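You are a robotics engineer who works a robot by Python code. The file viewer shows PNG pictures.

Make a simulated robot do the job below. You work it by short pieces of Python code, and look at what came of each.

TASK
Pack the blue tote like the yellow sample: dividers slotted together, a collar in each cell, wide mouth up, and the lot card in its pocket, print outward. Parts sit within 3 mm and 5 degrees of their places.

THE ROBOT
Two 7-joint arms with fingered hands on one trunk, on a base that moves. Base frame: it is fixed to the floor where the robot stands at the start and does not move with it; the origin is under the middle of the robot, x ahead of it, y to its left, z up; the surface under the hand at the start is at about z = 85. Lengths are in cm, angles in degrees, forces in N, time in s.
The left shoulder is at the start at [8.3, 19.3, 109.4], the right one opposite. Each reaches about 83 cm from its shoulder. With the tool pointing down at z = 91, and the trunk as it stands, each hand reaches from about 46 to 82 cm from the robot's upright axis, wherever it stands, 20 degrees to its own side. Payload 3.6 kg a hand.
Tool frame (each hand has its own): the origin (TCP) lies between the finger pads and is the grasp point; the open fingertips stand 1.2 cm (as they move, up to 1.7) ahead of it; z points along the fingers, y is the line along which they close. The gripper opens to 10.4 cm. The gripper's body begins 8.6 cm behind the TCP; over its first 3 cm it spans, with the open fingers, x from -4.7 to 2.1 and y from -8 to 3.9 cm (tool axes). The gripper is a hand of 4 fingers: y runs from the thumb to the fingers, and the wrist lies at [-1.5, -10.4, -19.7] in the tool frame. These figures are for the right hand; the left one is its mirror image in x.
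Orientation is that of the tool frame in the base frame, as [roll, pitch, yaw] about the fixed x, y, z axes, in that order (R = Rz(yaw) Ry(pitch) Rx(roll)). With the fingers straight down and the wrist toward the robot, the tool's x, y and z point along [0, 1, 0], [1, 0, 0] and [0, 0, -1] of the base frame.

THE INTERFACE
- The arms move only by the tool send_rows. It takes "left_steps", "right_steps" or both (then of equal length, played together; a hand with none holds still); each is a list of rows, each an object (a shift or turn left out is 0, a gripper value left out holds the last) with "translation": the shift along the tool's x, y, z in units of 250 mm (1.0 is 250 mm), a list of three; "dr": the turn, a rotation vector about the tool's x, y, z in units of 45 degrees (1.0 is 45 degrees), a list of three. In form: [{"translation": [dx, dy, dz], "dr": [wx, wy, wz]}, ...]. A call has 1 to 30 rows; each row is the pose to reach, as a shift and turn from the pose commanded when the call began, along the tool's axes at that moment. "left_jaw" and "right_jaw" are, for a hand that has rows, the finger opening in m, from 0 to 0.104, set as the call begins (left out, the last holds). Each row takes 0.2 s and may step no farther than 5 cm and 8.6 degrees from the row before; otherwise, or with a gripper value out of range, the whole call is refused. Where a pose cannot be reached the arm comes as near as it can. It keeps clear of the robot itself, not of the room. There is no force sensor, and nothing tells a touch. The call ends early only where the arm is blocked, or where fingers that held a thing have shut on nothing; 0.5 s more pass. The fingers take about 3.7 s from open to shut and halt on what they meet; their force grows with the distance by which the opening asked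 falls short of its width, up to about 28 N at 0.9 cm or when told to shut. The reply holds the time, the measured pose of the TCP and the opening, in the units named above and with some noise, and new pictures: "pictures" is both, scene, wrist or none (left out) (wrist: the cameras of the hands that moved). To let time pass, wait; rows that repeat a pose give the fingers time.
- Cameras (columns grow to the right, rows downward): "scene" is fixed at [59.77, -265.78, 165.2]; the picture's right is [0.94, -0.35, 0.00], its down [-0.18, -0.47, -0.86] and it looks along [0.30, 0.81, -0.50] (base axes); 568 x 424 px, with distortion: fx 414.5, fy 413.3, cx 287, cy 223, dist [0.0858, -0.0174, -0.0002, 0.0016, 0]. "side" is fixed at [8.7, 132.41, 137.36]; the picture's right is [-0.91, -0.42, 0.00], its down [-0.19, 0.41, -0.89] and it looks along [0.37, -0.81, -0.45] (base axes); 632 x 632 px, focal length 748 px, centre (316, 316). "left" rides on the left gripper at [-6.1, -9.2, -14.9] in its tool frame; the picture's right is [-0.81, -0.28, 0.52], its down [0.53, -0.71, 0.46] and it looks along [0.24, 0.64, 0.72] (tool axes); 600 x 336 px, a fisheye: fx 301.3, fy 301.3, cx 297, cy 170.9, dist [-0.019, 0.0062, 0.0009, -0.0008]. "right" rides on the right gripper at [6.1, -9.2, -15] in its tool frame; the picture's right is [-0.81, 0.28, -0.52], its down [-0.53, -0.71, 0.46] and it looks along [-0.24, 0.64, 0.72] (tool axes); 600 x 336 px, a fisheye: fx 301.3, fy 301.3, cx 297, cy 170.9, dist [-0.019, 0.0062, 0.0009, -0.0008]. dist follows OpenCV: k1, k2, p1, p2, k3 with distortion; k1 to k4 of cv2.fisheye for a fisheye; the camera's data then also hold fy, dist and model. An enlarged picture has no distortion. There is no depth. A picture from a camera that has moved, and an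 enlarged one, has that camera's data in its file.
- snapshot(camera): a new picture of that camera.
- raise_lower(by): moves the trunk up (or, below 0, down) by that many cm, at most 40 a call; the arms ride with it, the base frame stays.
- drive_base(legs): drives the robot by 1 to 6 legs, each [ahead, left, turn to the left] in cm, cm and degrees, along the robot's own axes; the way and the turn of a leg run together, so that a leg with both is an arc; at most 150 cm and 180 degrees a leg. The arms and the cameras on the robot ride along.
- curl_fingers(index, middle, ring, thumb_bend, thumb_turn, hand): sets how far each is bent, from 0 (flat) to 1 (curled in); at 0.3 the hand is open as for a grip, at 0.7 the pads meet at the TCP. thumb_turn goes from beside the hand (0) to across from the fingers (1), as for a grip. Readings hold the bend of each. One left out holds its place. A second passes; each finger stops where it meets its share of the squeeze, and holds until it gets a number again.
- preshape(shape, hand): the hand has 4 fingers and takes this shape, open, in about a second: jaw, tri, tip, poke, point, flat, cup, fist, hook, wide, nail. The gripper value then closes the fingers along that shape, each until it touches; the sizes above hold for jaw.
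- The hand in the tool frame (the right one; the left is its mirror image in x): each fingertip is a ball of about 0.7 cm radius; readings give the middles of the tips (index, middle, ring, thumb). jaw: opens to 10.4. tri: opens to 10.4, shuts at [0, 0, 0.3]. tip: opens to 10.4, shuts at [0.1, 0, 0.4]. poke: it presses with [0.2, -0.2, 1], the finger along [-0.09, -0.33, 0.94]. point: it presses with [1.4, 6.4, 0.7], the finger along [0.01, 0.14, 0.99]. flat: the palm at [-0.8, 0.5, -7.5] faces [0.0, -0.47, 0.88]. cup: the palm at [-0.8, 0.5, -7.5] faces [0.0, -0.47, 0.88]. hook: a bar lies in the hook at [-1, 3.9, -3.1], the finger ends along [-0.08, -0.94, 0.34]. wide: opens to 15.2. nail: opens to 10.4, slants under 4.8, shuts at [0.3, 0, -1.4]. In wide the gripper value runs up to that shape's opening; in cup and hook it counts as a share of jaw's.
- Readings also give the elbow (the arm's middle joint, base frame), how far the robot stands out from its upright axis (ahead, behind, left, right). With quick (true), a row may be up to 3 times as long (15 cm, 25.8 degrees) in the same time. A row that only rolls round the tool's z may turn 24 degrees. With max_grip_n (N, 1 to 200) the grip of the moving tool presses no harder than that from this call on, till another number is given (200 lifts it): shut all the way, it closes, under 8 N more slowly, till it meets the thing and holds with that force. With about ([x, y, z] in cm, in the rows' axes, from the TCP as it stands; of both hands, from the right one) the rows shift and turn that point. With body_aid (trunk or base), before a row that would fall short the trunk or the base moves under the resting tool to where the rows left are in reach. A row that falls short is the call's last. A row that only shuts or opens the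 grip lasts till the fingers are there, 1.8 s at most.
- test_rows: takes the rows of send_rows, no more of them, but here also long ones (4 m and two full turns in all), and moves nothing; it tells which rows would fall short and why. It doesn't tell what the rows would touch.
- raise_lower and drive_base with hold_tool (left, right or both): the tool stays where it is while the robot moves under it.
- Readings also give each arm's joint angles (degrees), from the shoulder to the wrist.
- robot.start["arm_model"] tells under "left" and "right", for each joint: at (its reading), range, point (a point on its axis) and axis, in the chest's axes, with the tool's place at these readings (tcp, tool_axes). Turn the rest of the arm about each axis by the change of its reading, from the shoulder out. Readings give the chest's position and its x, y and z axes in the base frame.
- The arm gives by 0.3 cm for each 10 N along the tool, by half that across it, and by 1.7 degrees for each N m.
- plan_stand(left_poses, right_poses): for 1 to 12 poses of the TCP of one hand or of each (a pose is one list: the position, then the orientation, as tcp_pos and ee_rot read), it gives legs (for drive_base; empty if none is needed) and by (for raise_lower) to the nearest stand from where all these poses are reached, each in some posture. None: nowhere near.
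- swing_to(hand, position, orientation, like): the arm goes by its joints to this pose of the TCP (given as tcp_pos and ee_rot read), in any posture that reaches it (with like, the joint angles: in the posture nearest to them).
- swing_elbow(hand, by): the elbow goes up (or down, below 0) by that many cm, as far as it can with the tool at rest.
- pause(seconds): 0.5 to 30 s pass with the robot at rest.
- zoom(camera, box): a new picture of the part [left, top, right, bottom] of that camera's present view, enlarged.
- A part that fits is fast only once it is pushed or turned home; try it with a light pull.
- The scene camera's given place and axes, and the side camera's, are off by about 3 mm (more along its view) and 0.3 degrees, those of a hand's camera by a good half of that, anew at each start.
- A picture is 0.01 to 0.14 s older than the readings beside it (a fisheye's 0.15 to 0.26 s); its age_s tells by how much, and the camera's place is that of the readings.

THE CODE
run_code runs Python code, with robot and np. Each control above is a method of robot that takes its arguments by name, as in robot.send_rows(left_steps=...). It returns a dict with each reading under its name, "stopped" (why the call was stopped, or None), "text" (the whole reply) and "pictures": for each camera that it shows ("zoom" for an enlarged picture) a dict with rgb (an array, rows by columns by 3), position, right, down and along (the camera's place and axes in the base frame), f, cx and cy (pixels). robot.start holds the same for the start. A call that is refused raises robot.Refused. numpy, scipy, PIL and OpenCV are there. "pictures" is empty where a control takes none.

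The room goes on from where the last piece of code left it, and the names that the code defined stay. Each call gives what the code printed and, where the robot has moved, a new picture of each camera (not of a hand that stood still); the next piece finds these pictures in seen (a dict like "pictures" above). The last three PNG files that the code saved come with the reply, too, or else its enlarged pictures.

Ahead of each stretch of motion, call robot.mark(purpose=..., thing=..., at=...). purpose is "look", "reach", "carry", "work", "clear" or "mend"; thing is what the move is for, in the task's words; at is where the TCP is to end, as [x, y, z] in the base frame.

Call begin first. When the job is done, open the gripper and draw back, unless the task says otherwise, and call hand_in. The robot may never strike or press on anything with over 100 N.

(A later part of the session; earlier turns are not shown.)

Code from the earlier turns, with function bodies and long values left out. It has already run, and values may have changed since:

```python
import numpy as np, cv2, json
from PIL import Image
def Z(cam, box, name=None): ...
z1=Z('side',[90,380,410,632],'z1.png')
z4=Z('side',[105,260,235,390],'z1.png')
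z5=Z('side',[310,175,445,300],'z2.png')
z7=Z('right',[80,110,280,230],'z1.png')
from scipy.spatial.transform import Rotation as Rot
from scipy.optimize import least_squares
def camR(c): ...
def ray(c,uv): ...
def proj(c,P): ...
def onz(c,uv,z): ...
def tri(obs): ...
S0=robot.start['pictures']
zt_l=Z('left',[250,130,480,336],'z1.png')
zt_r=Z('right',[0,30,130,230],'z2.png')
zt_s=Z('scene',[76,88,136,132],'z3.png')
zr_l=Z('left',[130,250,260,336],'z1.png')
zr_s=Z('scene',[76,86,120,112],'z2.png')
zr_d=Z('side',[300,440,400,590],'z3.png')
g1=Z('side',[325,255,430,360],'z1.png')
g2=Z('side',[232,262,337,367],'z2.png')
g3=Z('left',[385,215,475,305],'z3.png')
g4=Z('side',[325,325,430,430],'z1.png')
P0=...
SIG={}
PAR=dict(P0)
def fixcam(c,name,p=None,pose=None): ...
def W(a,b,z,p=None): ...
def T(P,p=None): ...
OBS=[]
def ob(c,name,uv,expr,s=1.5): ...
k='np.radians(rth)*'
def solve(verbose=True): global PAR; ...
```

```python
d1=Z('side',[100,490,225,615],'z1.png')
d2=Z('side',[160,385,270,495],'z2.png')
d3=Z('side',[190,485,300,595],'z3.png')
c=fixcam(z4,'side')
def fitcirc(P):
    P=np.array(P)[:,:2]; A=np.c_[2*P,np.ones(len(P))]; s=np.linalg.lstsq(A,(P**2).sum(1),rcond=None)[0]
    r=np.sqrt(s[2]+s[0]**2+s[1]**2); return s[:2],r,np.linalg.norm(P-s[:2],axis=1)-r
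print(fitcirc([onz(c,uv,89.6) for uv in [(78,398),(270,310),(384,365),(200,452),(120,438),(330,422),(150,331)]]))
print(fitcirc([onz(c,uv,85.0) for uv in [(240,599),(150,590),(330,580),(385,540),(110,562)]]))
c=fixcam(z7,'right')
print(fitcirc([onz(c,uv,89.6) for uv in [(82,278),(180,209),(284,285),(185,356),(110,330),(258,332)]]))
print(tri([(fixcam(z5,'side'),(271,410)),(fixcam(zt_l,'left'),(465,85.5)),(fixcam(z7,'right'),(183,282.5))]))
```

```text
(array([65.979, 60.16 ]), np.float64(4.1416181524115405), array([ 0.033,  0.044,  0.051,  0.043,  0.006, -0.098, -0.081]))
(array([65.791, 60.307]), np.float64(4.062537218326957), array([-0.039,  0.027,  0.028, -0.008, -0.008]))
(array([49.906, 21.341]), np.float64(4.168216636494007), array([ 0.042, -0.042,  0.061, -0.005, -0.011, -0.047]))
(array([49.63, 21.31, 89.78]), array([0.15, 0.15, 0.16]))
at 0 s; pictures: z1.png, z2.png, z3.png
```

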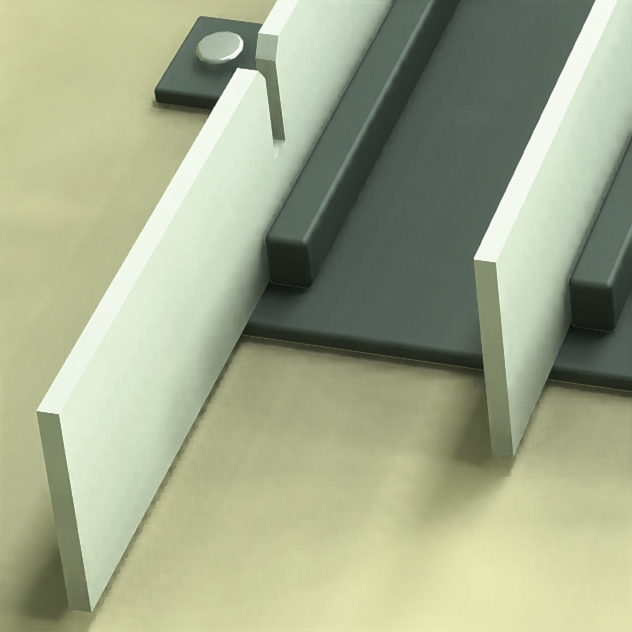

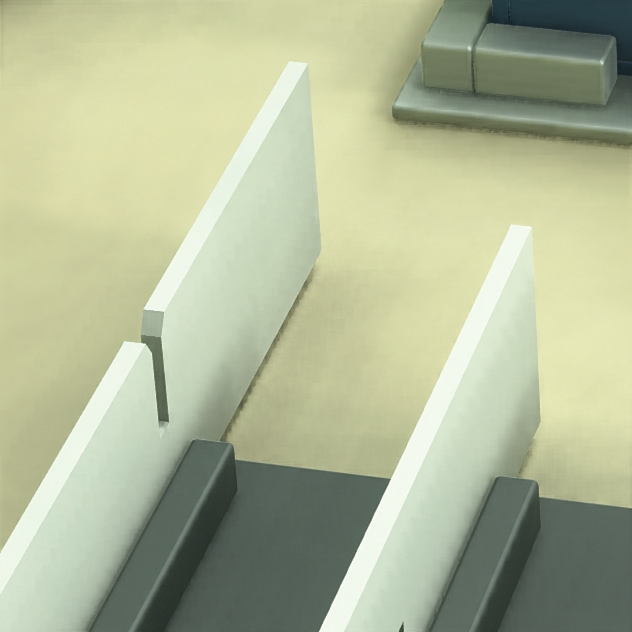

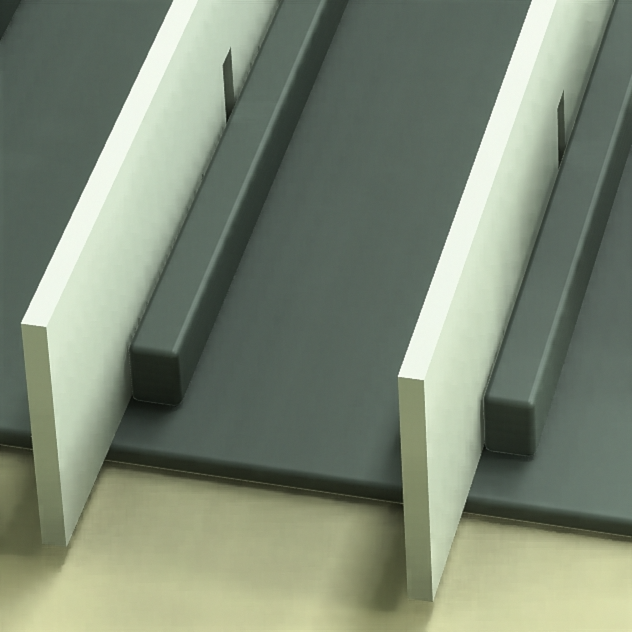

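```python
AM=robot.start['arm_model']
def fk(hand,q,pts=False):
    m=AM[hand]; Rm=np.eye(3); t=np.zeros(3); P=[];A=[]
    for i in range(7):
        ax=np.array(m['axis'][i]); ax=ax/np.linalg.norm(ax); p=np.array(m['point'][i])
        P.append(Rm@p+t); A.append(Rm@ax)
        Ri=Rot.from_rotvec(ax*np.radians(q[i]-m['at'][i])).as_matrix()
        t=Rm@(p-Ri@p)+t; Rm=Rm@Ri
    out=(Rm@np.array(m['tcp'])+t, Rm@np.array(m['tool_axes']).T)
    return out+(np.array(P),np.array(A)) if pts else out
def Rz(d): return Rot.from_euler('z',d,degrees=True).as_matrix()
RD=np.array([[0,1,0],[1,0,0],[0,0,-1.]]).T
def RT(psi): return Rz(PAR['th']+psi)@RD
CP=np.array(robot.start['chest position']); CR=np.array(robot.start['chest axes']).T
def ik(hand,P,Rm,cp,cr,q0=None):
    Pc=cr.T@(P-cp); Rc=cr.T@Rm; rg=np.array(AM[hand]['range']); mid=rg.mean(1); hw=(rg[:,1]-rg[:,0])/2
    def f(q):
        p,r=fk(hand,q); return np.r_[p-Pc,20*Rot.from_matrix(r.T@Rc).as_rotvec(),0.05*((q-mid)/hw)**3]
    q0=np.clip(np.array(q0 if q0 is not None else [50,60,20,80,90,-80,30.]),rg[:,0]+1,rg[:,1]-1)
    s=least_squares(f,q0,bounds=(rg[:,0],rg[:,1]),max_nfev=40)
    return s.x,np.linalg.norm(s.fun[:6]),np.min(hw-np.abs(s.x-mid))
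print(CP+CR@fk('left',robot.start['left_joint angles'])[0])
COL={}
for nm,c,uv in [('A',z4,(231,381)),('B',z4,(419,106)),('C',z5,(271,410)),('D',z5,(160,254)),('E',z5,(138,133)),('F',z5,(487,158))]:
    COL[nm]=T(onz(fixcam(c,'side'),uv,89.7)); print(nm,COL[nm])
print('table edge',T(onz(fixcam(S0['side'],'side'),(430,620),85)),T(onz(fixcam(S0['side'],'side'),(457,217),85)))
def pose6(a,b,z,psi): return list(W(a,b,z))+list(Rot.from_matrix(RT(psi)).as_euler('xyz',degrees=True))
LP=[(11.5,36,89.5,0),(0,0,90,0),(0,0,97,0),(-0.5,36,89.5,0),(0,-4.75,90,-90),(0,4.75,90,-90),(23.6,9.8,89.5,-30),(24.7,-9,89.5,-45),(4.75,-9.5,90,-45),(-4.75,9.5,90,-45),(-6.6,36,91,0),(-10.4,-9,91,0)]
RP=[(-1.3,-24.3,89.5,45),(5.2,-40,89.5,20),(8.7,-55.6,89.5,0),(-6.8,-55,89.5,0),(4.75,9.5,90,45),(4.75,0,90,45),(-4.75,0,90,45),(-4.75,-9.5,90,45)]
print(robot.plan_stand(left_poses=[pose6(*p) for p in LP],right_poses=[pose6(*p) for p in RP])['text'])
print(robot.plan_stand(left_poses=[pose6(*p) for p in LP])['text'])
import time
t0=time.time()
for st in [(-56,-6,0)]:
    Rb=Rz(PAR['th']+st[2]); cp=W(st[0],st[1],0)+Rb@CP; cr=Rb@CR
    for h,L in (('left',LP),('right',RP)):
        for p in L:
            q,e,m=ik(h,W(*p[:3]),RT(p[3]),cp,cr); print(h,p,q.round(0),round(e,2),round(m))
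print(time.time()-t0)
```

```text
[ 36.425  38.187 116.969]
A [24.003  9.389 89.7  ]
B [25.164 -9.563 89.7  ]
C [ -0.886 -24.932  89.7  ]
D [  5.654 -40.787  89.7  ]
E [  9.09 -56.48  89.7 ]
F [ -6.476 -55.857  89.7  ]
table edge [-15.367  45.39   85.   ] [-15.406 -63.089  85.   ]
legs: [[7.5, 30.0, 0.0], [0.0, 0.0, 15.0]]
by: 10.0
legs: [[0.0, 30.0, 0.0]]
by: 0.0
left (11.5, 36, 89.5, 0) [ 93.  43. -25.  62.  50. -76.  -3.] 0.0 39
left (0, 0, 90, 0) [113.  34. -77. 110.  49. -89.  72.] 0.0 26
left (0, 0, 97, 0) [122.  33. -75. 109.  58. -93.  71.] 0.0 22
left (-0.5, 36, 89.5, 0) [ 66.  66. -16.  97.  63. -75.  13.] 0.0 40
left (0, -4.75, 90, -90) [100.  22. -51.  80.  87. -86. -41.] 0.0 29
left (0, 4.75, 90, -90) [ 98.  33. -47.  81.  93. -90. -49.] 0.0 25
left (23.6, 9.8, 89.5, -30) [118.   5. -30.  11.  50. -58. -34.] 2.01 9
left (24.7, -9, 89.5, -45) [118.  -8. -52.  11.  70. -50. -33.] 5.17 9
left (4.75, -9.5, 90, -45) [108.  20. -68.  84.  65. -69.  15.] 0.0 43
left (-4.75, 9.5, 90, -45) [ 83.  50. -37. 115.  71. -80.   4.] 0.0 29
left (-6.6, 36, 91, 0) [ 34.  83.   7. 110.  74. -65.  21.] 0.0 34
left (-10.4, -9, 91, 0) [133.  20. -97. 123.  60. -91. 104.] 0.0 21
right (-1.3, -24.3, 89.5, 45) [ 82.  48. -34. 106.  72. -81.  -5.] 0.0 34
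right (5.2, -40, 89.5, 20) [ 80.  48. -20.  86.  61. -82.  -7.] 0.0 33
right (8.7, -55.6, 89.5, 0) [ 96.  53. -33.  55.  63. -71. -12.] 0.0 44
right (-6.8, -55, 89.5, 0) [ 30.  76.  17.  98.  75. -68.   4.] 0.0 46
right (4.75, 9.5, 90, 45) [116.   2. -77.  67.  66. -64.  21.] 0.0 25
right (4.75, 0, 90, 45) [111.  17. -71.  82.  65. -68.  17.] 0.0 40
right (-4.75, 0, 90, 45) [105.  23. -68. 107.  57. -78.  33.] 0.0 37
right (-4.75, -9.5, 90, 45) [ 96.  36. -56. 114.  62. -79.  22.] 0.0 30
1.2802248001098633
at 0 s; pictures: scene, side
```

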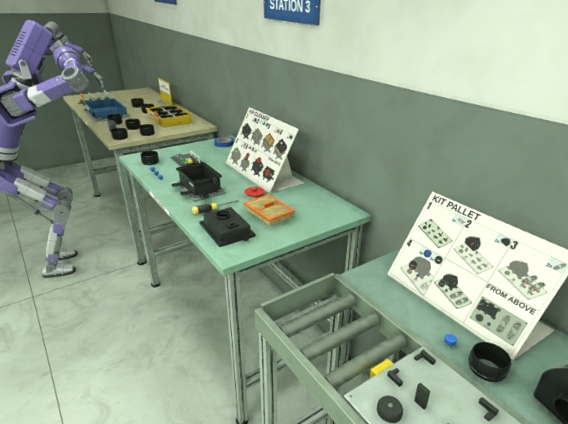

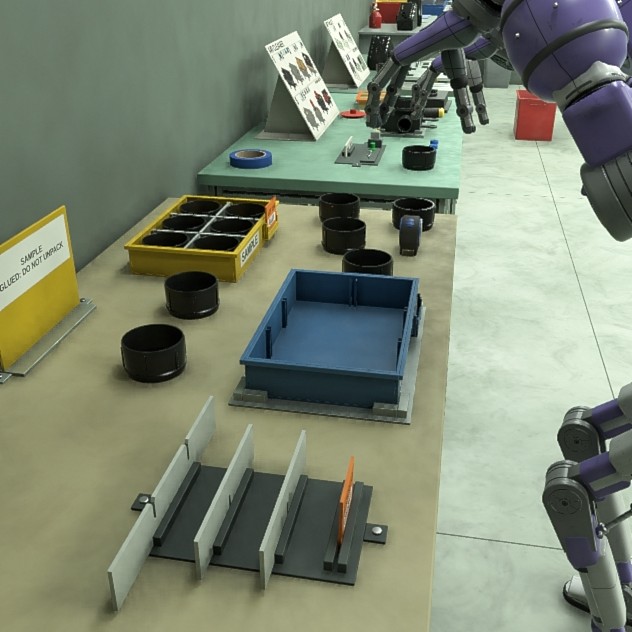

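```python
LP=[(11.5,36,89.5,0),(0,0,90,0),(0,0,98,0),(-0.5,36,89.5,0),(0,-4.75,90,-90),(0,4.75,98,-90),(24,9.4,89.5,-25),(24,9.4,97,-25),(25.2,-9.6,89.5,-30),(25.2,-9.6,97,-30),(4.75,-9.5,90,-45),(-4.75,9.5,90,-45),(-4.75,9.5,98,-45),(-6.6,36,91,0),(-10.4,-9,91,0),(-10.4,-9,98,0)]
RP=[(-0.9,-24.9,89.5,45),(5.6,-40.8,89.5,20),(9,-56.5,89.5,0),(-6.5,-55.9,89.5,0),(4.75,9.5,90,45),(4.75,0,90,45),(-4.75,0,90,45),(-4.75,0,98,45),(-4.75,-9.5,90,45),(-4.75,-9.5,98,45)]
for st in [(-52,-8,0),(-50,-8,0),(-50,-12,0),(-52,-14,0)]:
    Rb=Rz(PAR['th']+st[2]); cp=W(st[0],st[1],0)+Rb@CP; cr=Rb@CR
    print(st)
    for h,L in (('left',LP),('right',RP)):
        o=[]
        for p in L:
            q,e,m=ik(h,W(*p[:3]),RT(p[3]),cp,cr); o.append(f'{e:.1f}/{m:.0f}')
        print('  ',h,' '.join(o))
s1=Z('right',[160,5,225,70],'z1.png'); s2=Z('right',[205,20,275,90],'z2.png'); s3=Z('left',[305,25,385,105],'z3.png')
for n,s in (('z1.png',s1),('z2.png',s2),('z3.png',s3)):
    Image.fromarray((255*(s['rgb']/255.)**0.55).astype(np.uint8)).save(n)
```

```text
(-52, -8, 0)
   left 0.0/40 0.0/21 0.0/22 0.0/41 0.0/28 0.0/23 0.0/32 0.0/27 1.5/9 1.7/9 0.0/42 0.0/20 0.0/22 0.0/30 0.0/12 0.0/14
   right 0.0/29 0.0/34 0.0/43 0.0/37 0.0/25 0.0/40 0.0/30 0.0/33 0.0/21 0.0/24
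(-50, -8, 0)
   left 0.0/40 0.0/19 0.0/21 0.0/37 0.0/28 0.0/26 0.0/45 0.0/42 0.1/9 0.4/9 0.0/40 0.0/16 0.0/18 0.0/26 0.0/8 0.0/11
   right 0.0/24 0.0/36 0.0/42 0.0/33 0.0/26 0.0/41 0.0/26 0.0/28 0.0/17 0.0/19
(-50, -12, 0)
   left 0.0/43 0.0/17 0.0/19 0.0/44 0.0/27 0.0/22 0.0/44 0.0/41 0.0/24 0.0/20 0.0/39 0.0/18 0.0/20 0.0/33 0.0/3 0.0/6
   right 0.0/23 0.0/34 0.0/40 0.0/26 0.0/19 0.0/35 0.0/32 0.0/34 0.0/20 0.0/23
(-52, -14, 0)
   left 0.0/45 0.0/20 0.0/23 0.0/46 0.0/32 0.0/20 0.0/24 0.0/14 0.7/9 1.0/9 0.0/41 0.0/24 0.0/26 0.0/38 0.0/4 0.0/7
   right 0.0/27 0.0/37 0.0/39 0.0/26 0.0/13 0.0/31 0.0/35 0.0/33 0.0/26 0.0/29
at 0 s; pictures: z1.png, z2.png, z3.png
```

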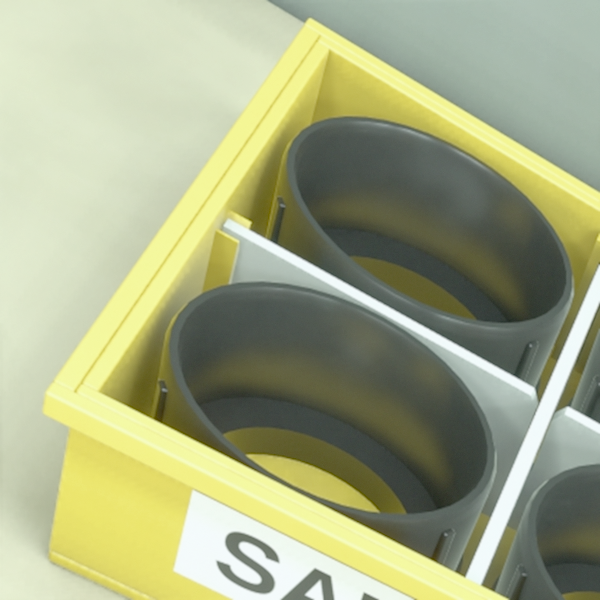

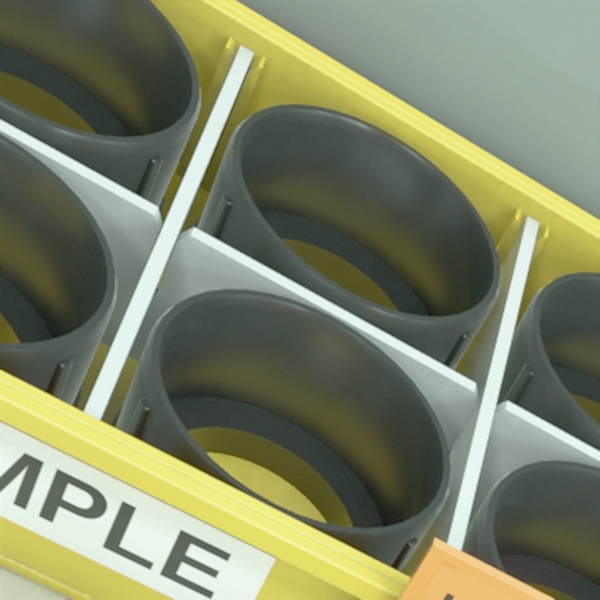

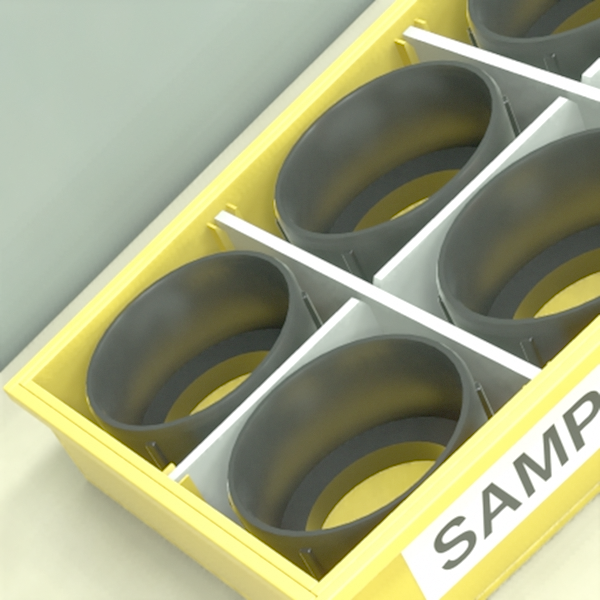

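```python
from scipy.spatial.transform import Slerp
def eul(e): return Rot.from_euler('xyz',e,degrees=True).as_matrix()
CMD={h:(np.array(robot.start[h+'_tcp_pos']),eul(robot.start[h+'_ee_rot'])) for h in ('left','right')}
LAST=robot.start
def torows(hand,poses):
    p0,R0=CMD[hand]
    return [dict(translation=[float(x) for x in R0.T@(p-p0)/25.],dr=[float(x) for x in np.degrees(Rot.from_matrix(R0.T@r).as_rotvec())/45.]) for p,r in poses]
def dense(start,wps,blend=4.):
    R0=start[1]
    V=[np.r_[start[0],0,0,0]]+[np.r_[p,np.degrees(Rot.from_matrix(R0.T@r).as_rotvec())*0.55] for p,r in wps]
    pts=[V[0]]
    bl=blend if hasattr(blend,'__len__') else [blend]*len(V)
    for i in range(1,len(V)-1):
        d0=V[i]-V[i-1]; d1=V[i+1]-V[i]; l0=np.linalg.norm(d0); l1=np.linalg.norm(d1)
        b=bl[i-1]; b0,b1=(b if hasattr(b,'__len__') else (b,b))
        a=V[i]-d0/l0*min(b0,l0*(0.5 if i>1 else 0.9)); c=V[i]+d1/l1*min(b1,l1*(0.5 if i<len(V)-2 else 0.9))
        for t in np.linspace(0,1,15): pts.append((1-t)**2*a+2*t*(1-t)*V[i]+t*t*c)
    pts.append(V[-1]); pts=np.array(pts)
    s=np.r_[0,np.cumsum(np.linalg.norm(np.diff(pts,axis=0),axis=1))]
    return pts,s,R0
def path(hand,wps,v=3.8,blend=4.,acc=1.0,n=None,vend=None,start=None):
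    pts,s,R0=dense(start or CMD[hand],wps,blend); L=s[-1]
    def prof(n):
        i=np.arange(n); return np.minimum(np.minimum((i+0.7)*acc,(n-i-0.4)*(vend or acc)),v)
    if n is None:
        n=1
        while prof(n).sum()<L: n+=1
    st=prof(n); ss=np.cumsum(st)/st.sum()*L
    out=[]
    for x in ss:
        q=np.array([np.interp(x,s,pts[:,j]) for j in range(6)])
        out.append((q[:3],R0@Rot.from_rotvec(np.radians(q[3:]/0.55)).as_matrix()))
    return out
def show(r,hands=('left','right')):
    print('t',r.get('time'),'stopped',r['stopped'],'chest',r.get('chest position'))
    for h in hands:
        p=np.array(r[h+'_tcp_pos']); Rm=eul(r[h+'_ee_rot'])
        e=Rot.from_matrix(Rz(-PAR['th'])@Rm@RD.T).as_euler('xyz',degrees=True)
        print(' ',h,'tcp(T)',T(p).round(2),'rot',e.round(1),'err',(Rz(-PAR['th'])@(p-CMD[h][0])).round(2),(Rz(-PAR['th'])@np.degrees(Rot.from_matrix(Rm@CMD[h][1].T).as_rotvec())).round(2),'open',r[h+'_opening'],'q',r[h+'_joint angles'],'\n    tips',r[h+'_fingertips'],'elbow',T(r[h+'_elbow']).round(1))
LOG=[]
def go(left=None,right=None,quiet=False,**kw):
    global LAST
    P={h:list(p) for h,p in (('left',left),('right',right)) if p}
    n=max(len(p) for p in P.values())
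    for h in P: P[h]+= [P[h][-1]]*(n-len(P[h]))
    for i in range(0,n,30):
        a={h+'_steps':torows(h,P[h][i:i+30]) for h in P}
        r=robot.send_rows(**a,**kw); LAST=r
        for h in P: CMD[h]=P[h][i:i+30][-1]
        LOG.append((dict(CMD),{k:v for k,v in r.items() if k!='pictures'}))
        if r['stopped']:
            print('STOPPED',r['text']); break
    if not quiet: show(r,P.keys())
    return r
def test(hand,poses):
    return robot.test_rows(**{hand+'_steps':torows(hand,poses)})['text']
def PS(a,b,z,psi): return (W(a,b,z),RT(psi))
st=(-50.5,-10)
def rel(a,b,z,psi): return (np.array([a-st[0],b-st[1],z]),Rz(psi)@RD)
print(test('left',[rel(*p) for p in LP]))
print(test('right',[rel(*p) for p in RP]))
```

```text
left hand would fall short: row 7, 8, 9, 10, 11, 15, 16 (row 7: joint 2 at its end (1 is at the shoulder); short by 2.5 cm and 6.0 degrees; another posture of the arm reaches the last pose; with body_aid the robot looks for a place from which the rows are in reach)
left fingertips at the last pose, as now bent (base frame): [[45.9, 0.5, 97.7], [46.0, 2.2, 97.6], [46.1, 3.9, 98.0], [34.2, 1.1, 97.8]]
every row is in reach
right fingertips at the last pose, as now bent (base frame): [[49.5, 5.1, 97.6], [50.8, 3.9, 97.5], [52.0, 2.7, 97.9], [41.6, -3.6, 97.7]]
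at 0 s; pictures: scene, side
```

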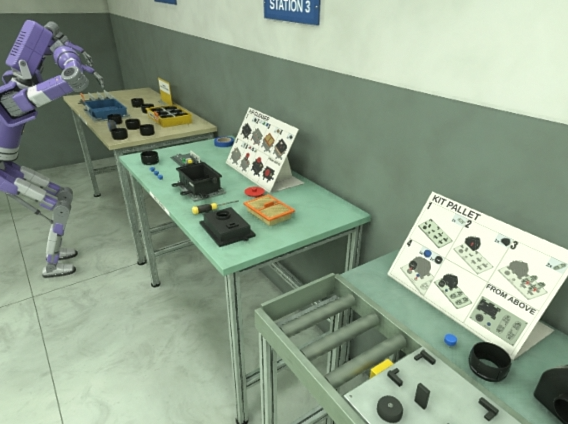

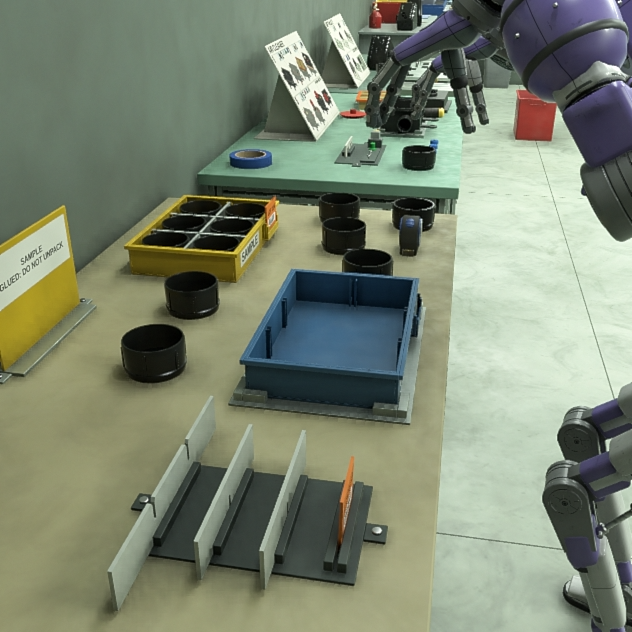

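```python
def short(t): return t.split('\n')[0][:230]
for st in [(-50.5,-10),(-50,-4),(-48,-4),(-48,0),(-52,0)]:
    print(st)
    print('  div ',short(test('left',[rel(*p) for p in [(11.5,36,95,0),(11.5,36,89,0),(11.5,36,97,0),(0,0,97,0),(0,0,89.5,0),(0,0,95,0),(5.5,36,95,0),(5.5,36,89,0),(5.5,36,97,0),(0,-4.75,97,-90),(0,-4.75,89.5,-90),(0,-4.75,95,-90),(-.5,36,95,0),(-.5,36,89,0),(0,4.75,97,-90),(0,4.75,89.5,-90)]])))
    print('  A   ',short(test('left',[rel(*p) for p in [(24,9.4,97,-25),(24,9.4,89.5,-25),(-4.75,9.5,97,-45),(-4.75,9.5,90,-45)]])))
    print('  B   ',short(test('left',[rel(*p) for p in [(25.2,-9.6,95,-30),(25.2,-9.6,89.5,-30),(4.75,-9.5,97,-45),(4.75,-9.5,90,-45)]])))
    print('  B r ',short(test('right',[rel(*p) for p in [(0,-25,100,30),(25.2,-9.6,95,20),(25.2,-9.6,89.5,20),(4.75,0,97,45),(4.75,0,90,45)]])))
    print('  card',short(test('left',[rel(*p) for p in [(-6.6,36,91,0),(-6.6,36,97,0),(-10.4,-9,97,0),(-10.4,-9,91,0)]])))
    print('  R   ',short(test('right',[rel(*p) for p in RP])))
```

```text
(-50.5, -10)
  div  every row is in reach
  A    left hand would fall short: row 1, 2 (row 1: joint 2 at its end (1 is at the shoulder); short by 2.9 cm and 2.0 degrees; another posture of the arm reaches the last pose; with body_aid the robot looks for a place from which the ro
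  B    left hand would fall short: row 1, 2, 3, 4 (row 1: joint 2 at its end (1 is at the shoulder); short by 14.6 cm and 8.0 degrees; the last pose is in reach with the trunk moved by 5.0 cm; with body_aid the robot looks for a place fr
  B r  every row is in reach
  card left hand would fall short: row 4 (row 4: the arm would meet the other arm; short by 1.3 cm and 0.0 degrees; the last pose is in reach with the trunk moved by -5.0 cm; with body_aid the robot looks for a place from which the rows 
  R    every row is in reach
(-50, -4)
  div  left hand would fall short: row 4, 5, 6, 11, 12 (row 4: the arm would meet the other arm; short by 5.0 cm and 0.0 degrees; another posture of the arm reaches the last pose; with body_aid the robot looks for a place from which the 
  A    left hand would fall short: row 1, 2 (row 1: joint 2 at its end (1 is at the shoulder); short by 4.9 cm and 3.0 degrees; another posture of the arm reaches the last pose; with body_aid the robot looks for a place from which the ro
  B    left hand would fall short: row 1, 2, 3, 4 (row 1: joint 2 at its end (1 is at the shoulder); short by 18.9 cm and 9.0 degrees; the last pose is in reach with the trunk moved by 5.0 cm; with body_aid the robot looks for a place fr
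  B r  every row is in reach
  card left hand would fall short: row 3, 4 (row 3: joint 4 at its end (1 is at the shoulder); short by 23.7 cm and 0.0 degrees; the last pose is in reach with the trunk moved by 5.0 cm; with body_aid the robot looks for a place from whi
  R    every row is in reach
(-48, -4)
  div  left hand would fall short: row 4, 5, 6, 7, 10, 11, 12 (row 4: the arm would meet the other arm; short by 5.5 cm and 0.0 degrees; another posture of the arm reaches the last pose; with body_aid the robot looks for a place from whi
  A    left hand would fall short: row 1, 2 (row 1: joint 2 at its end (1 is at the shoulder); short by 2.8 cm and 2.0 degrees; another posture of the arm reaches the last pose; with body_aid the robot looks for a place from which the ro
  B    left hand would fall short: row 1, 2, 3, 4 (row 1: joint 2 at its end (1 is at the shoulder); short by 17.5 cm and 9.0 degrees; the last pose is in reach with the trunk moved by 5.0 cm; with body_aid the robot looks for a place fr
  B r  every row is in reach
  card left hand would fall short: row 3, 4 (row 3: joint 4 at its end (1 is at the shoulder); short by 31.3 cm and 0.0 degrees; the last pose is in reach with the trunk moved by 5.0 cm; with body_aid the robot looks for a place from whi
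  R    every row is in reach
(-48, 0)
  div  left hand would fall short: row 4, 5, 6, 7, 10, 11, 12, 13 (row 4: the arm would meet the other arm; short by 9.4 cm and 0.0 degrees; another posture of the arm reaches the last pose; with body_aid the robot looks for a place from
  A    left hand would fall short: row 1, 2 (row 1: joint 2 at its end (1 is at the shoulder); short by 5.1 cm and 3.0 degrees; another posture of the arm reaches the last pose; with body_aid the robot looks for a place from which the ro
  B    left hand would fall short: row 1, 2, 3, 4 (row 1: joint 2 at its end (1 is at the shoulder); short by 21.0 cm and 10.0 degrees; the last pose is in reach with the trunk moved by 5.0 cm; with body_aid the robot looks for a place f
  B r  every row is in reach
  card left hand would fall short: row 3, 4 (row 3: joint 4 at its end (1 is at the shoulder); short by 34.5 cm and 0.0 degrees; the last pose is in reach with the trunk moved by 5.0 cm; with body_aid the robot looks for a place from whi
  R    every row is in reach
(-52, 0)
  div  left hand would fall short: row 4, 5, 6, 7, 10, 11, 12, 13 (row 4: the arm would meet the other arm; short by 9.5 cm and 0.0 degrees; another posture of the arm reaches the last pose; with body_aid the robot looks for a place from
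  A    left hand would fall short: row 1, 2, 3 (row 1: joint 2 at its end (1 is at the shoulder); short by 9.1 cm and 4.0 degrees; another posture of the arm reaches the last pose; with body_aid the robot looks for a place from which the
  B    left hand would fall short: row 1, 2, 3, 4 (row 1: joint 2 at its end (1 is at the shoulder); short by 23.7 cm and 11.0 degrees; the last pose is in reach with the trunk moved by 5.0 cm; with body_aid the robot looks for a place f
  B r  every row is in reach
  card left hand would fall short: row 3, 4 (row 3: the arm would meet the other arm; short by 16.9 cm and 0.0 degrees; the last pose is in reach with the trunk moved by 5.0 cm; with body_aid the robot looks for a place from which the ro
  R    every row is in reach
at 0 s; pictures: scene, side
```

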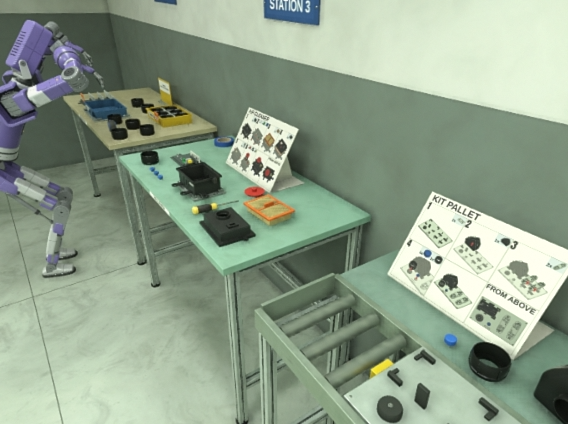

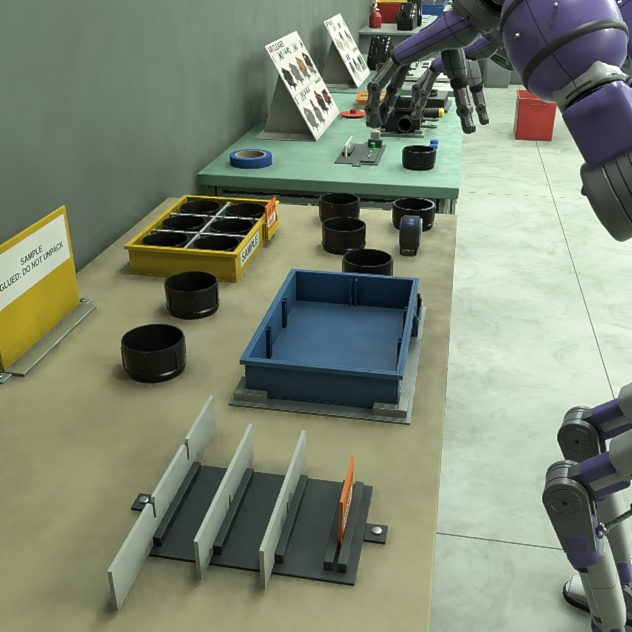

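```python
for st in [(-50.5,-10),(-50,-13)]:
    print(st)
    for psi in (15,0,-15,-30,-45):
        print('  A',psi,short(test('left',[rel(*p) for p in [(24,9.4,95,psi),(24,9.4,89.5,psi),(24,9.4,96,psi),(-4.75,9.5,97,-45),(-4.75,9.5,90,-45)]]))[:130])
    for psi in (-20,0,20,45):
        print('  B r ',psi,short(test('right',[rel(*p) for p in [(0,-25,100,30),(25.2,-9.6,96,psi),(25.2,-9.6,89.5,psi),(4.75,9.5,97,45),(4.75,9.5,90,45)]]))[:130])
    print('  R   ',short(test('right',[rel(*p) for p in RP])))
    print('  R-45',short(test('right',[rel(*p) for p in [(0,-25,100,0),(4.75,-9.5,97,-45),(4.75,-9.5,90,-45)]])))
    print('  div ',short(test('left',[rel(*p) for p in [(11.5,36,95,0),(11.5,36,89,0),(11.5,36,97,0),(0,0,97,0),(0,0,89.5,0),(0,0,95,0),(5.5,36,95,0),(5.5,36,89,0),(5.5,36,97,0),(0,-4.75,97,-90),(0,-4.75,89.5,-90),(0,-4.75,95,-90),(-.5,36,95,0),(-.5,36,89,0),(0,4.75,97,-90),(0,4.75,89.5,-90)]])))
print('knee',tri([(fixcam(S0['side'],'side'),(543,490)),(fixcam(S0['scene'],'scene'),(73,195))]),tri([(fixcam(S0['side'],'side'),(558,435)),(fixcam(S0['scene'],'scene'),(70,212))]))
```

```text
(-50.5, -10)
  A 15 left hand would fall short: row 1, 2, 3 (row 1: joint 2 at its end (1 is at the shoulder); short by 3.9 cm and 1.0 degrees; anothe
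  A 0 left hand would fall short: row 1, 2, 3 (row 1: joint 2 at its end (1 is at the shoulder); short by 2.8 cm and 0.0 degrees; anothe
  A -15 left hand would fall short: row 1, 2, 3 (row 1: joint 2 at its end (1 is at the shoulder); short by 2.3 cm and 1.0 degrees; anothe
  A -30 left hand would fall short: row 1, 2, 3 (row 1: joint 2 at its end (1 is at the shoulder); short by 3.1 cm and 2.0 degrees; anothe
  A -45 left hand would fall short: row 1, 2, 3 (row 1: joint 2 at its end (1 is at the shoulder); short by 4.4 cm and 4.0 degrees; anothe
  B r  -20 right hand would fall short: row 2, 3 (row 2: the arm is stretched; short by 0.9 cm and 2.0 degrees; another posture of the arm re
  B r  0 every row is in reach
  B r  20 every row is in reach
  B r  45 right hand would fall short: row 2, 3 (row 2: the arm is stretched; short by 2.1 cm and 1.0 degrees; another posture of the arm re
  R    every row is in reach
  R-45 every row is in reach
  div  every row is in reach
(-50, -13)
  A 15 left hand would fall short: row 1, 2, 3 (row 1: joint 2 at its end (1 is at the shoulder); short by 1.9 cm and 1.0 degrees; anothe
  A 0 left hand would fall short: row 1, 2, 3 (row 1: joint 2 at its end (1 is at the shoulder); short by 0.7 cm and 0.0 degrees; anothe
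  A -15 left hand would fall short: row 1, 2, 3 (row 1: joint 2 at its end (1 is at the shoulder); short by 0.6 cm and 0.0 degrees; anothe
  A -30 left hand would fall short: row 1, 2, 3 (row 1: joint 2 at its end (1 is at the shoulder); short by 1.7 cm and 1.0 degrees; anothe
  A -45 left hand would fall short: row 1, 2, 3 (row 1: joint 2 at its end (1 is at the shoulder); short by 3.4 cm and 3.0 degrees; anothe
  B r  -20 right hand would fall short: row 2, 3 (row 2: the arm is stretched; short by 1.7 cm and 3.0 degrees; another posture of the arm re
  B r  0 right hand would fall short: row 2 (row 2: the arm is stretched; short by 0.3 cm and 0.0 degrees; another posture of the arm reach
  B r  20 every row is in reach
  B r  45 right hand would fall short: row 2, 3 (row 2: the arm is stretched; short by 2.3 cm and 1.0 degrees; another posture of the arm re
  R    every row is in reach
  R-45 every row is in reach
  div  every row is in reach
knee (array([16.16, 11.16, 43.93]), array([0.14, 0.14])) (array([ 15.94, -10.52,  42.64]), array([0.61, 0.61]))
at 0 s; pictures: scene, side
```

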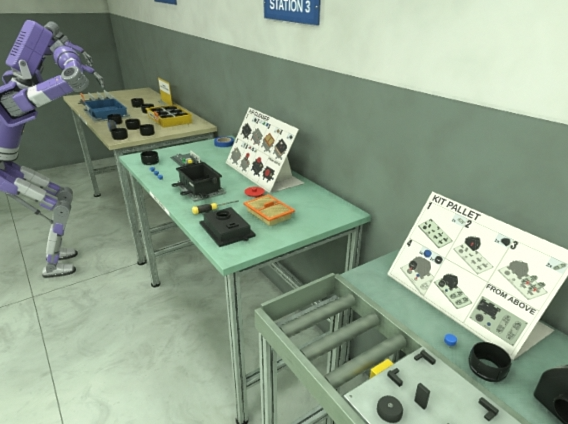

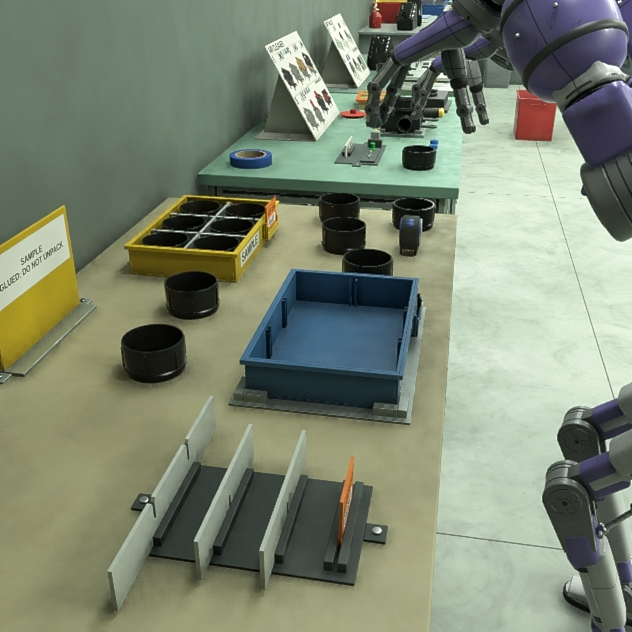

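```python
st=(-48.5,-13)
d=W(st[0],st[1],0); th=PAR['th']; v=Rz(-th/2)@d/np.sinc(np.radians(th/2)/np.pi)
robot.mark(purpose='reach',thing='long divider',at=[float(x) for x in d+Rz(th)@CMD['left'][0]])
r=robot.drive_base(legs=[[float(v[0]),float(v[1]),float(th)]]); LAST=r
print(r['text'])
```

```text
time: 2.8
left_tcp_pos: [27.67, 66.87, 116.83]
left_ee_rot: [-180.0, 0.0, 103.3]
left_opening: 10.35
left_shape: jaw
left_bend: [0.3, 0.3, 0.3, 0.3, 0.97]
left_fingertips: [[-0.6, 5.85, 0.27], [1.08, 5.92, 0.36], [2.82, 6.0, 0.03], [0.03, -5.87, 0.19]]
left_joint angles: [39.6, 96.4, 47.4, 112.0, 101.7, -103.4, 27.4]
left_elbow: [-1.57, 72.23, 115.18]
right_tcp_pos: [40.44, 35.57, 111.01]
right_ee_rot: [180.0, 0.0, 103.4]
right_opening: 10.38
right_shape: jaw
right_bend: [0.3, 0.3, 0.3, 0.3, 0.97]
right_fingertips: [[0.5, 5.82, 0.33], [-1.07, 5.84, 0.41], [-2.81, 5.93, -0.01], [0.07, -5.91, 0.2]]
right_joint angles: [141.8, 11.7, -65.4, 111.2, 79.7, -115.2, 93.3]
right_elbow: [42.73, 7.62, 120.62]
trunk travel left (down, up): [-32.5, 21.1]
robot x, y, heading: [1.29, 21.17, 13.3]
stands out: [49.3, 27.9, 56.6, 29.6]
chest position: [7.37, 22.65, 110.39]
chest axes: [[0.8163, 0.1935, -0.5443], [-0.2308, 0.973, -0.0002], [0.5296, 0.1258, 0.8389]]
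at 3 s; pictures: scene, right, left, side
```

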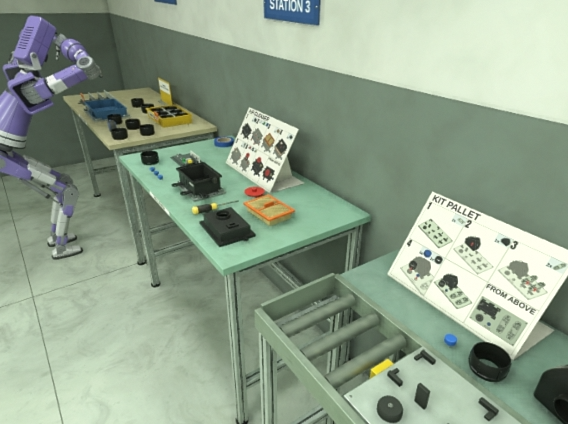

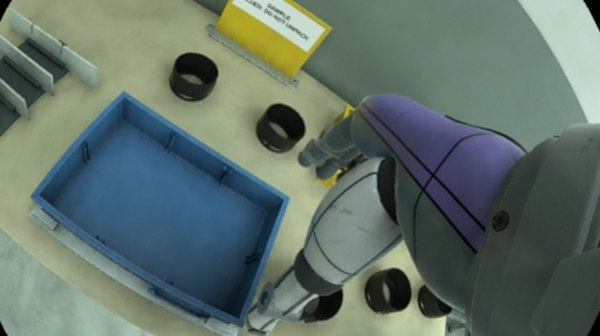

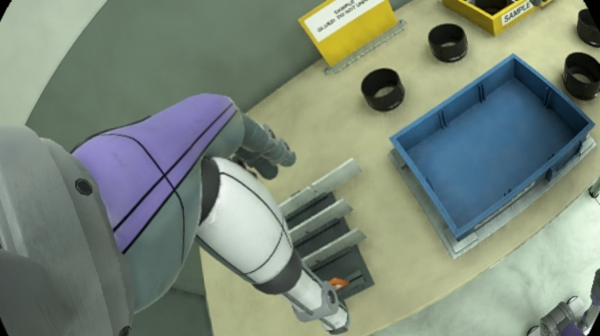

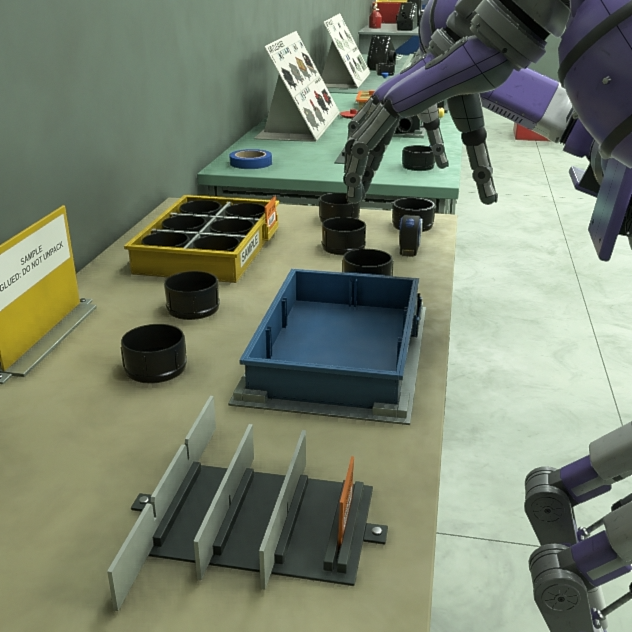

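```python
for h in CMD: CMD[h]=(np.array(r[h+'_tcp_pos']),eul(r[h+'_ee_rot']))
CUR=dict(seen)
def ZP(cam,pts,margin=8,minsize=None,name=None,pose=None):
    c=robot.snapshot(camera=cam)['pictures'][cam]
    uv=proj(fixcam(c,cam),[W(*p) for p in pts]); H,Wd=c['rgb'].shape[:2]
    lo=uv.min(0)-margin; hi=uv.max(0)+margin; s=max((hi-lo).max(),minsize or 0); m=(lo+hi)/2
    box=[max(0,m[0]-s/2),max(0,m[1]-s/2),min(Wd,m[0]+s/2),min(H,m[1]+s/2)]
    p=Z(cam,[int(round(x)) for x in box],name); p['cam']=cam
    if pose: p['pose']=pose
    return p
def rect(a0,a1,b0,b1,z): 
    c=[(a0,b0,z),(a1,b0,z),(a1,b1,z),(a0,b1,z)]; return [(c[i],c[(i+1)%4]) for i in range(4)]
def model_lines():
    p=PAR; L=rect(-p['oa'],p['oa'],-p['ob'],p['ob'],p['zr'])+rect(-p['ia'],p['ia'],-p['ib'],p['ib'],p['zr'])+rect(-p['ia'],p['ia'],-p['ib'],p['ib'],p['zf'])
    for a,b,h in (('La','Lb','Lh'),('S1a','S1b','Sh'),('S2a','S2b','Sh')): L+=rect(p[a]-.2,p[a]+.2,p[b]-p[h],p[b]+p[h],p['zd'])
    return L
def overlay(p,name,lines=(),pts=(),scale=1.5,gamma=1.0,cam=None):
    c=fixcam(p,cam or p['cam']); im=cv2.resize((255*(p['rgb']/255.)**gamma).astype(np.uint8),None,fx=scale,fy=scale,interpolation=cv2.INTER_CUBIC)
    f=lambda P:tuple(int(np.clip(x,-1e5,1e5)) for x in np.round(((proj(c,W(*P))[0])*scale-0.5)*16))
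    for A,B in lines: cv2.line(im,f(A),f(B),(255,0,0),1,cv2.LINE_AA,4)
    for A in pts: cv2.circle(im,f(A),32,(255,0,255),-1,cv2.LINE_AA,4)
    Image.fromarray(im).save(name)
tc=[(10,15,91),(-10,15,91),(10,-15,91),(-10,-15,91)]
b1=ZP('left',tc,pose='L1'); b2=ZP('right',tc,pose='R1'); b3=ZP('left',[(11.5,22,90),(11.5,40,90),(-6.6,32,91),(-6.6,30,85)],pose='L1')
overlay(b1,'z1.png',model_lines());overlay(b2,'z2.png',model_lines());overlay(b3,'z3.png',model_lines())
```

```text
at 3 s; pictures: z1.png, z2.png, z3.png
```

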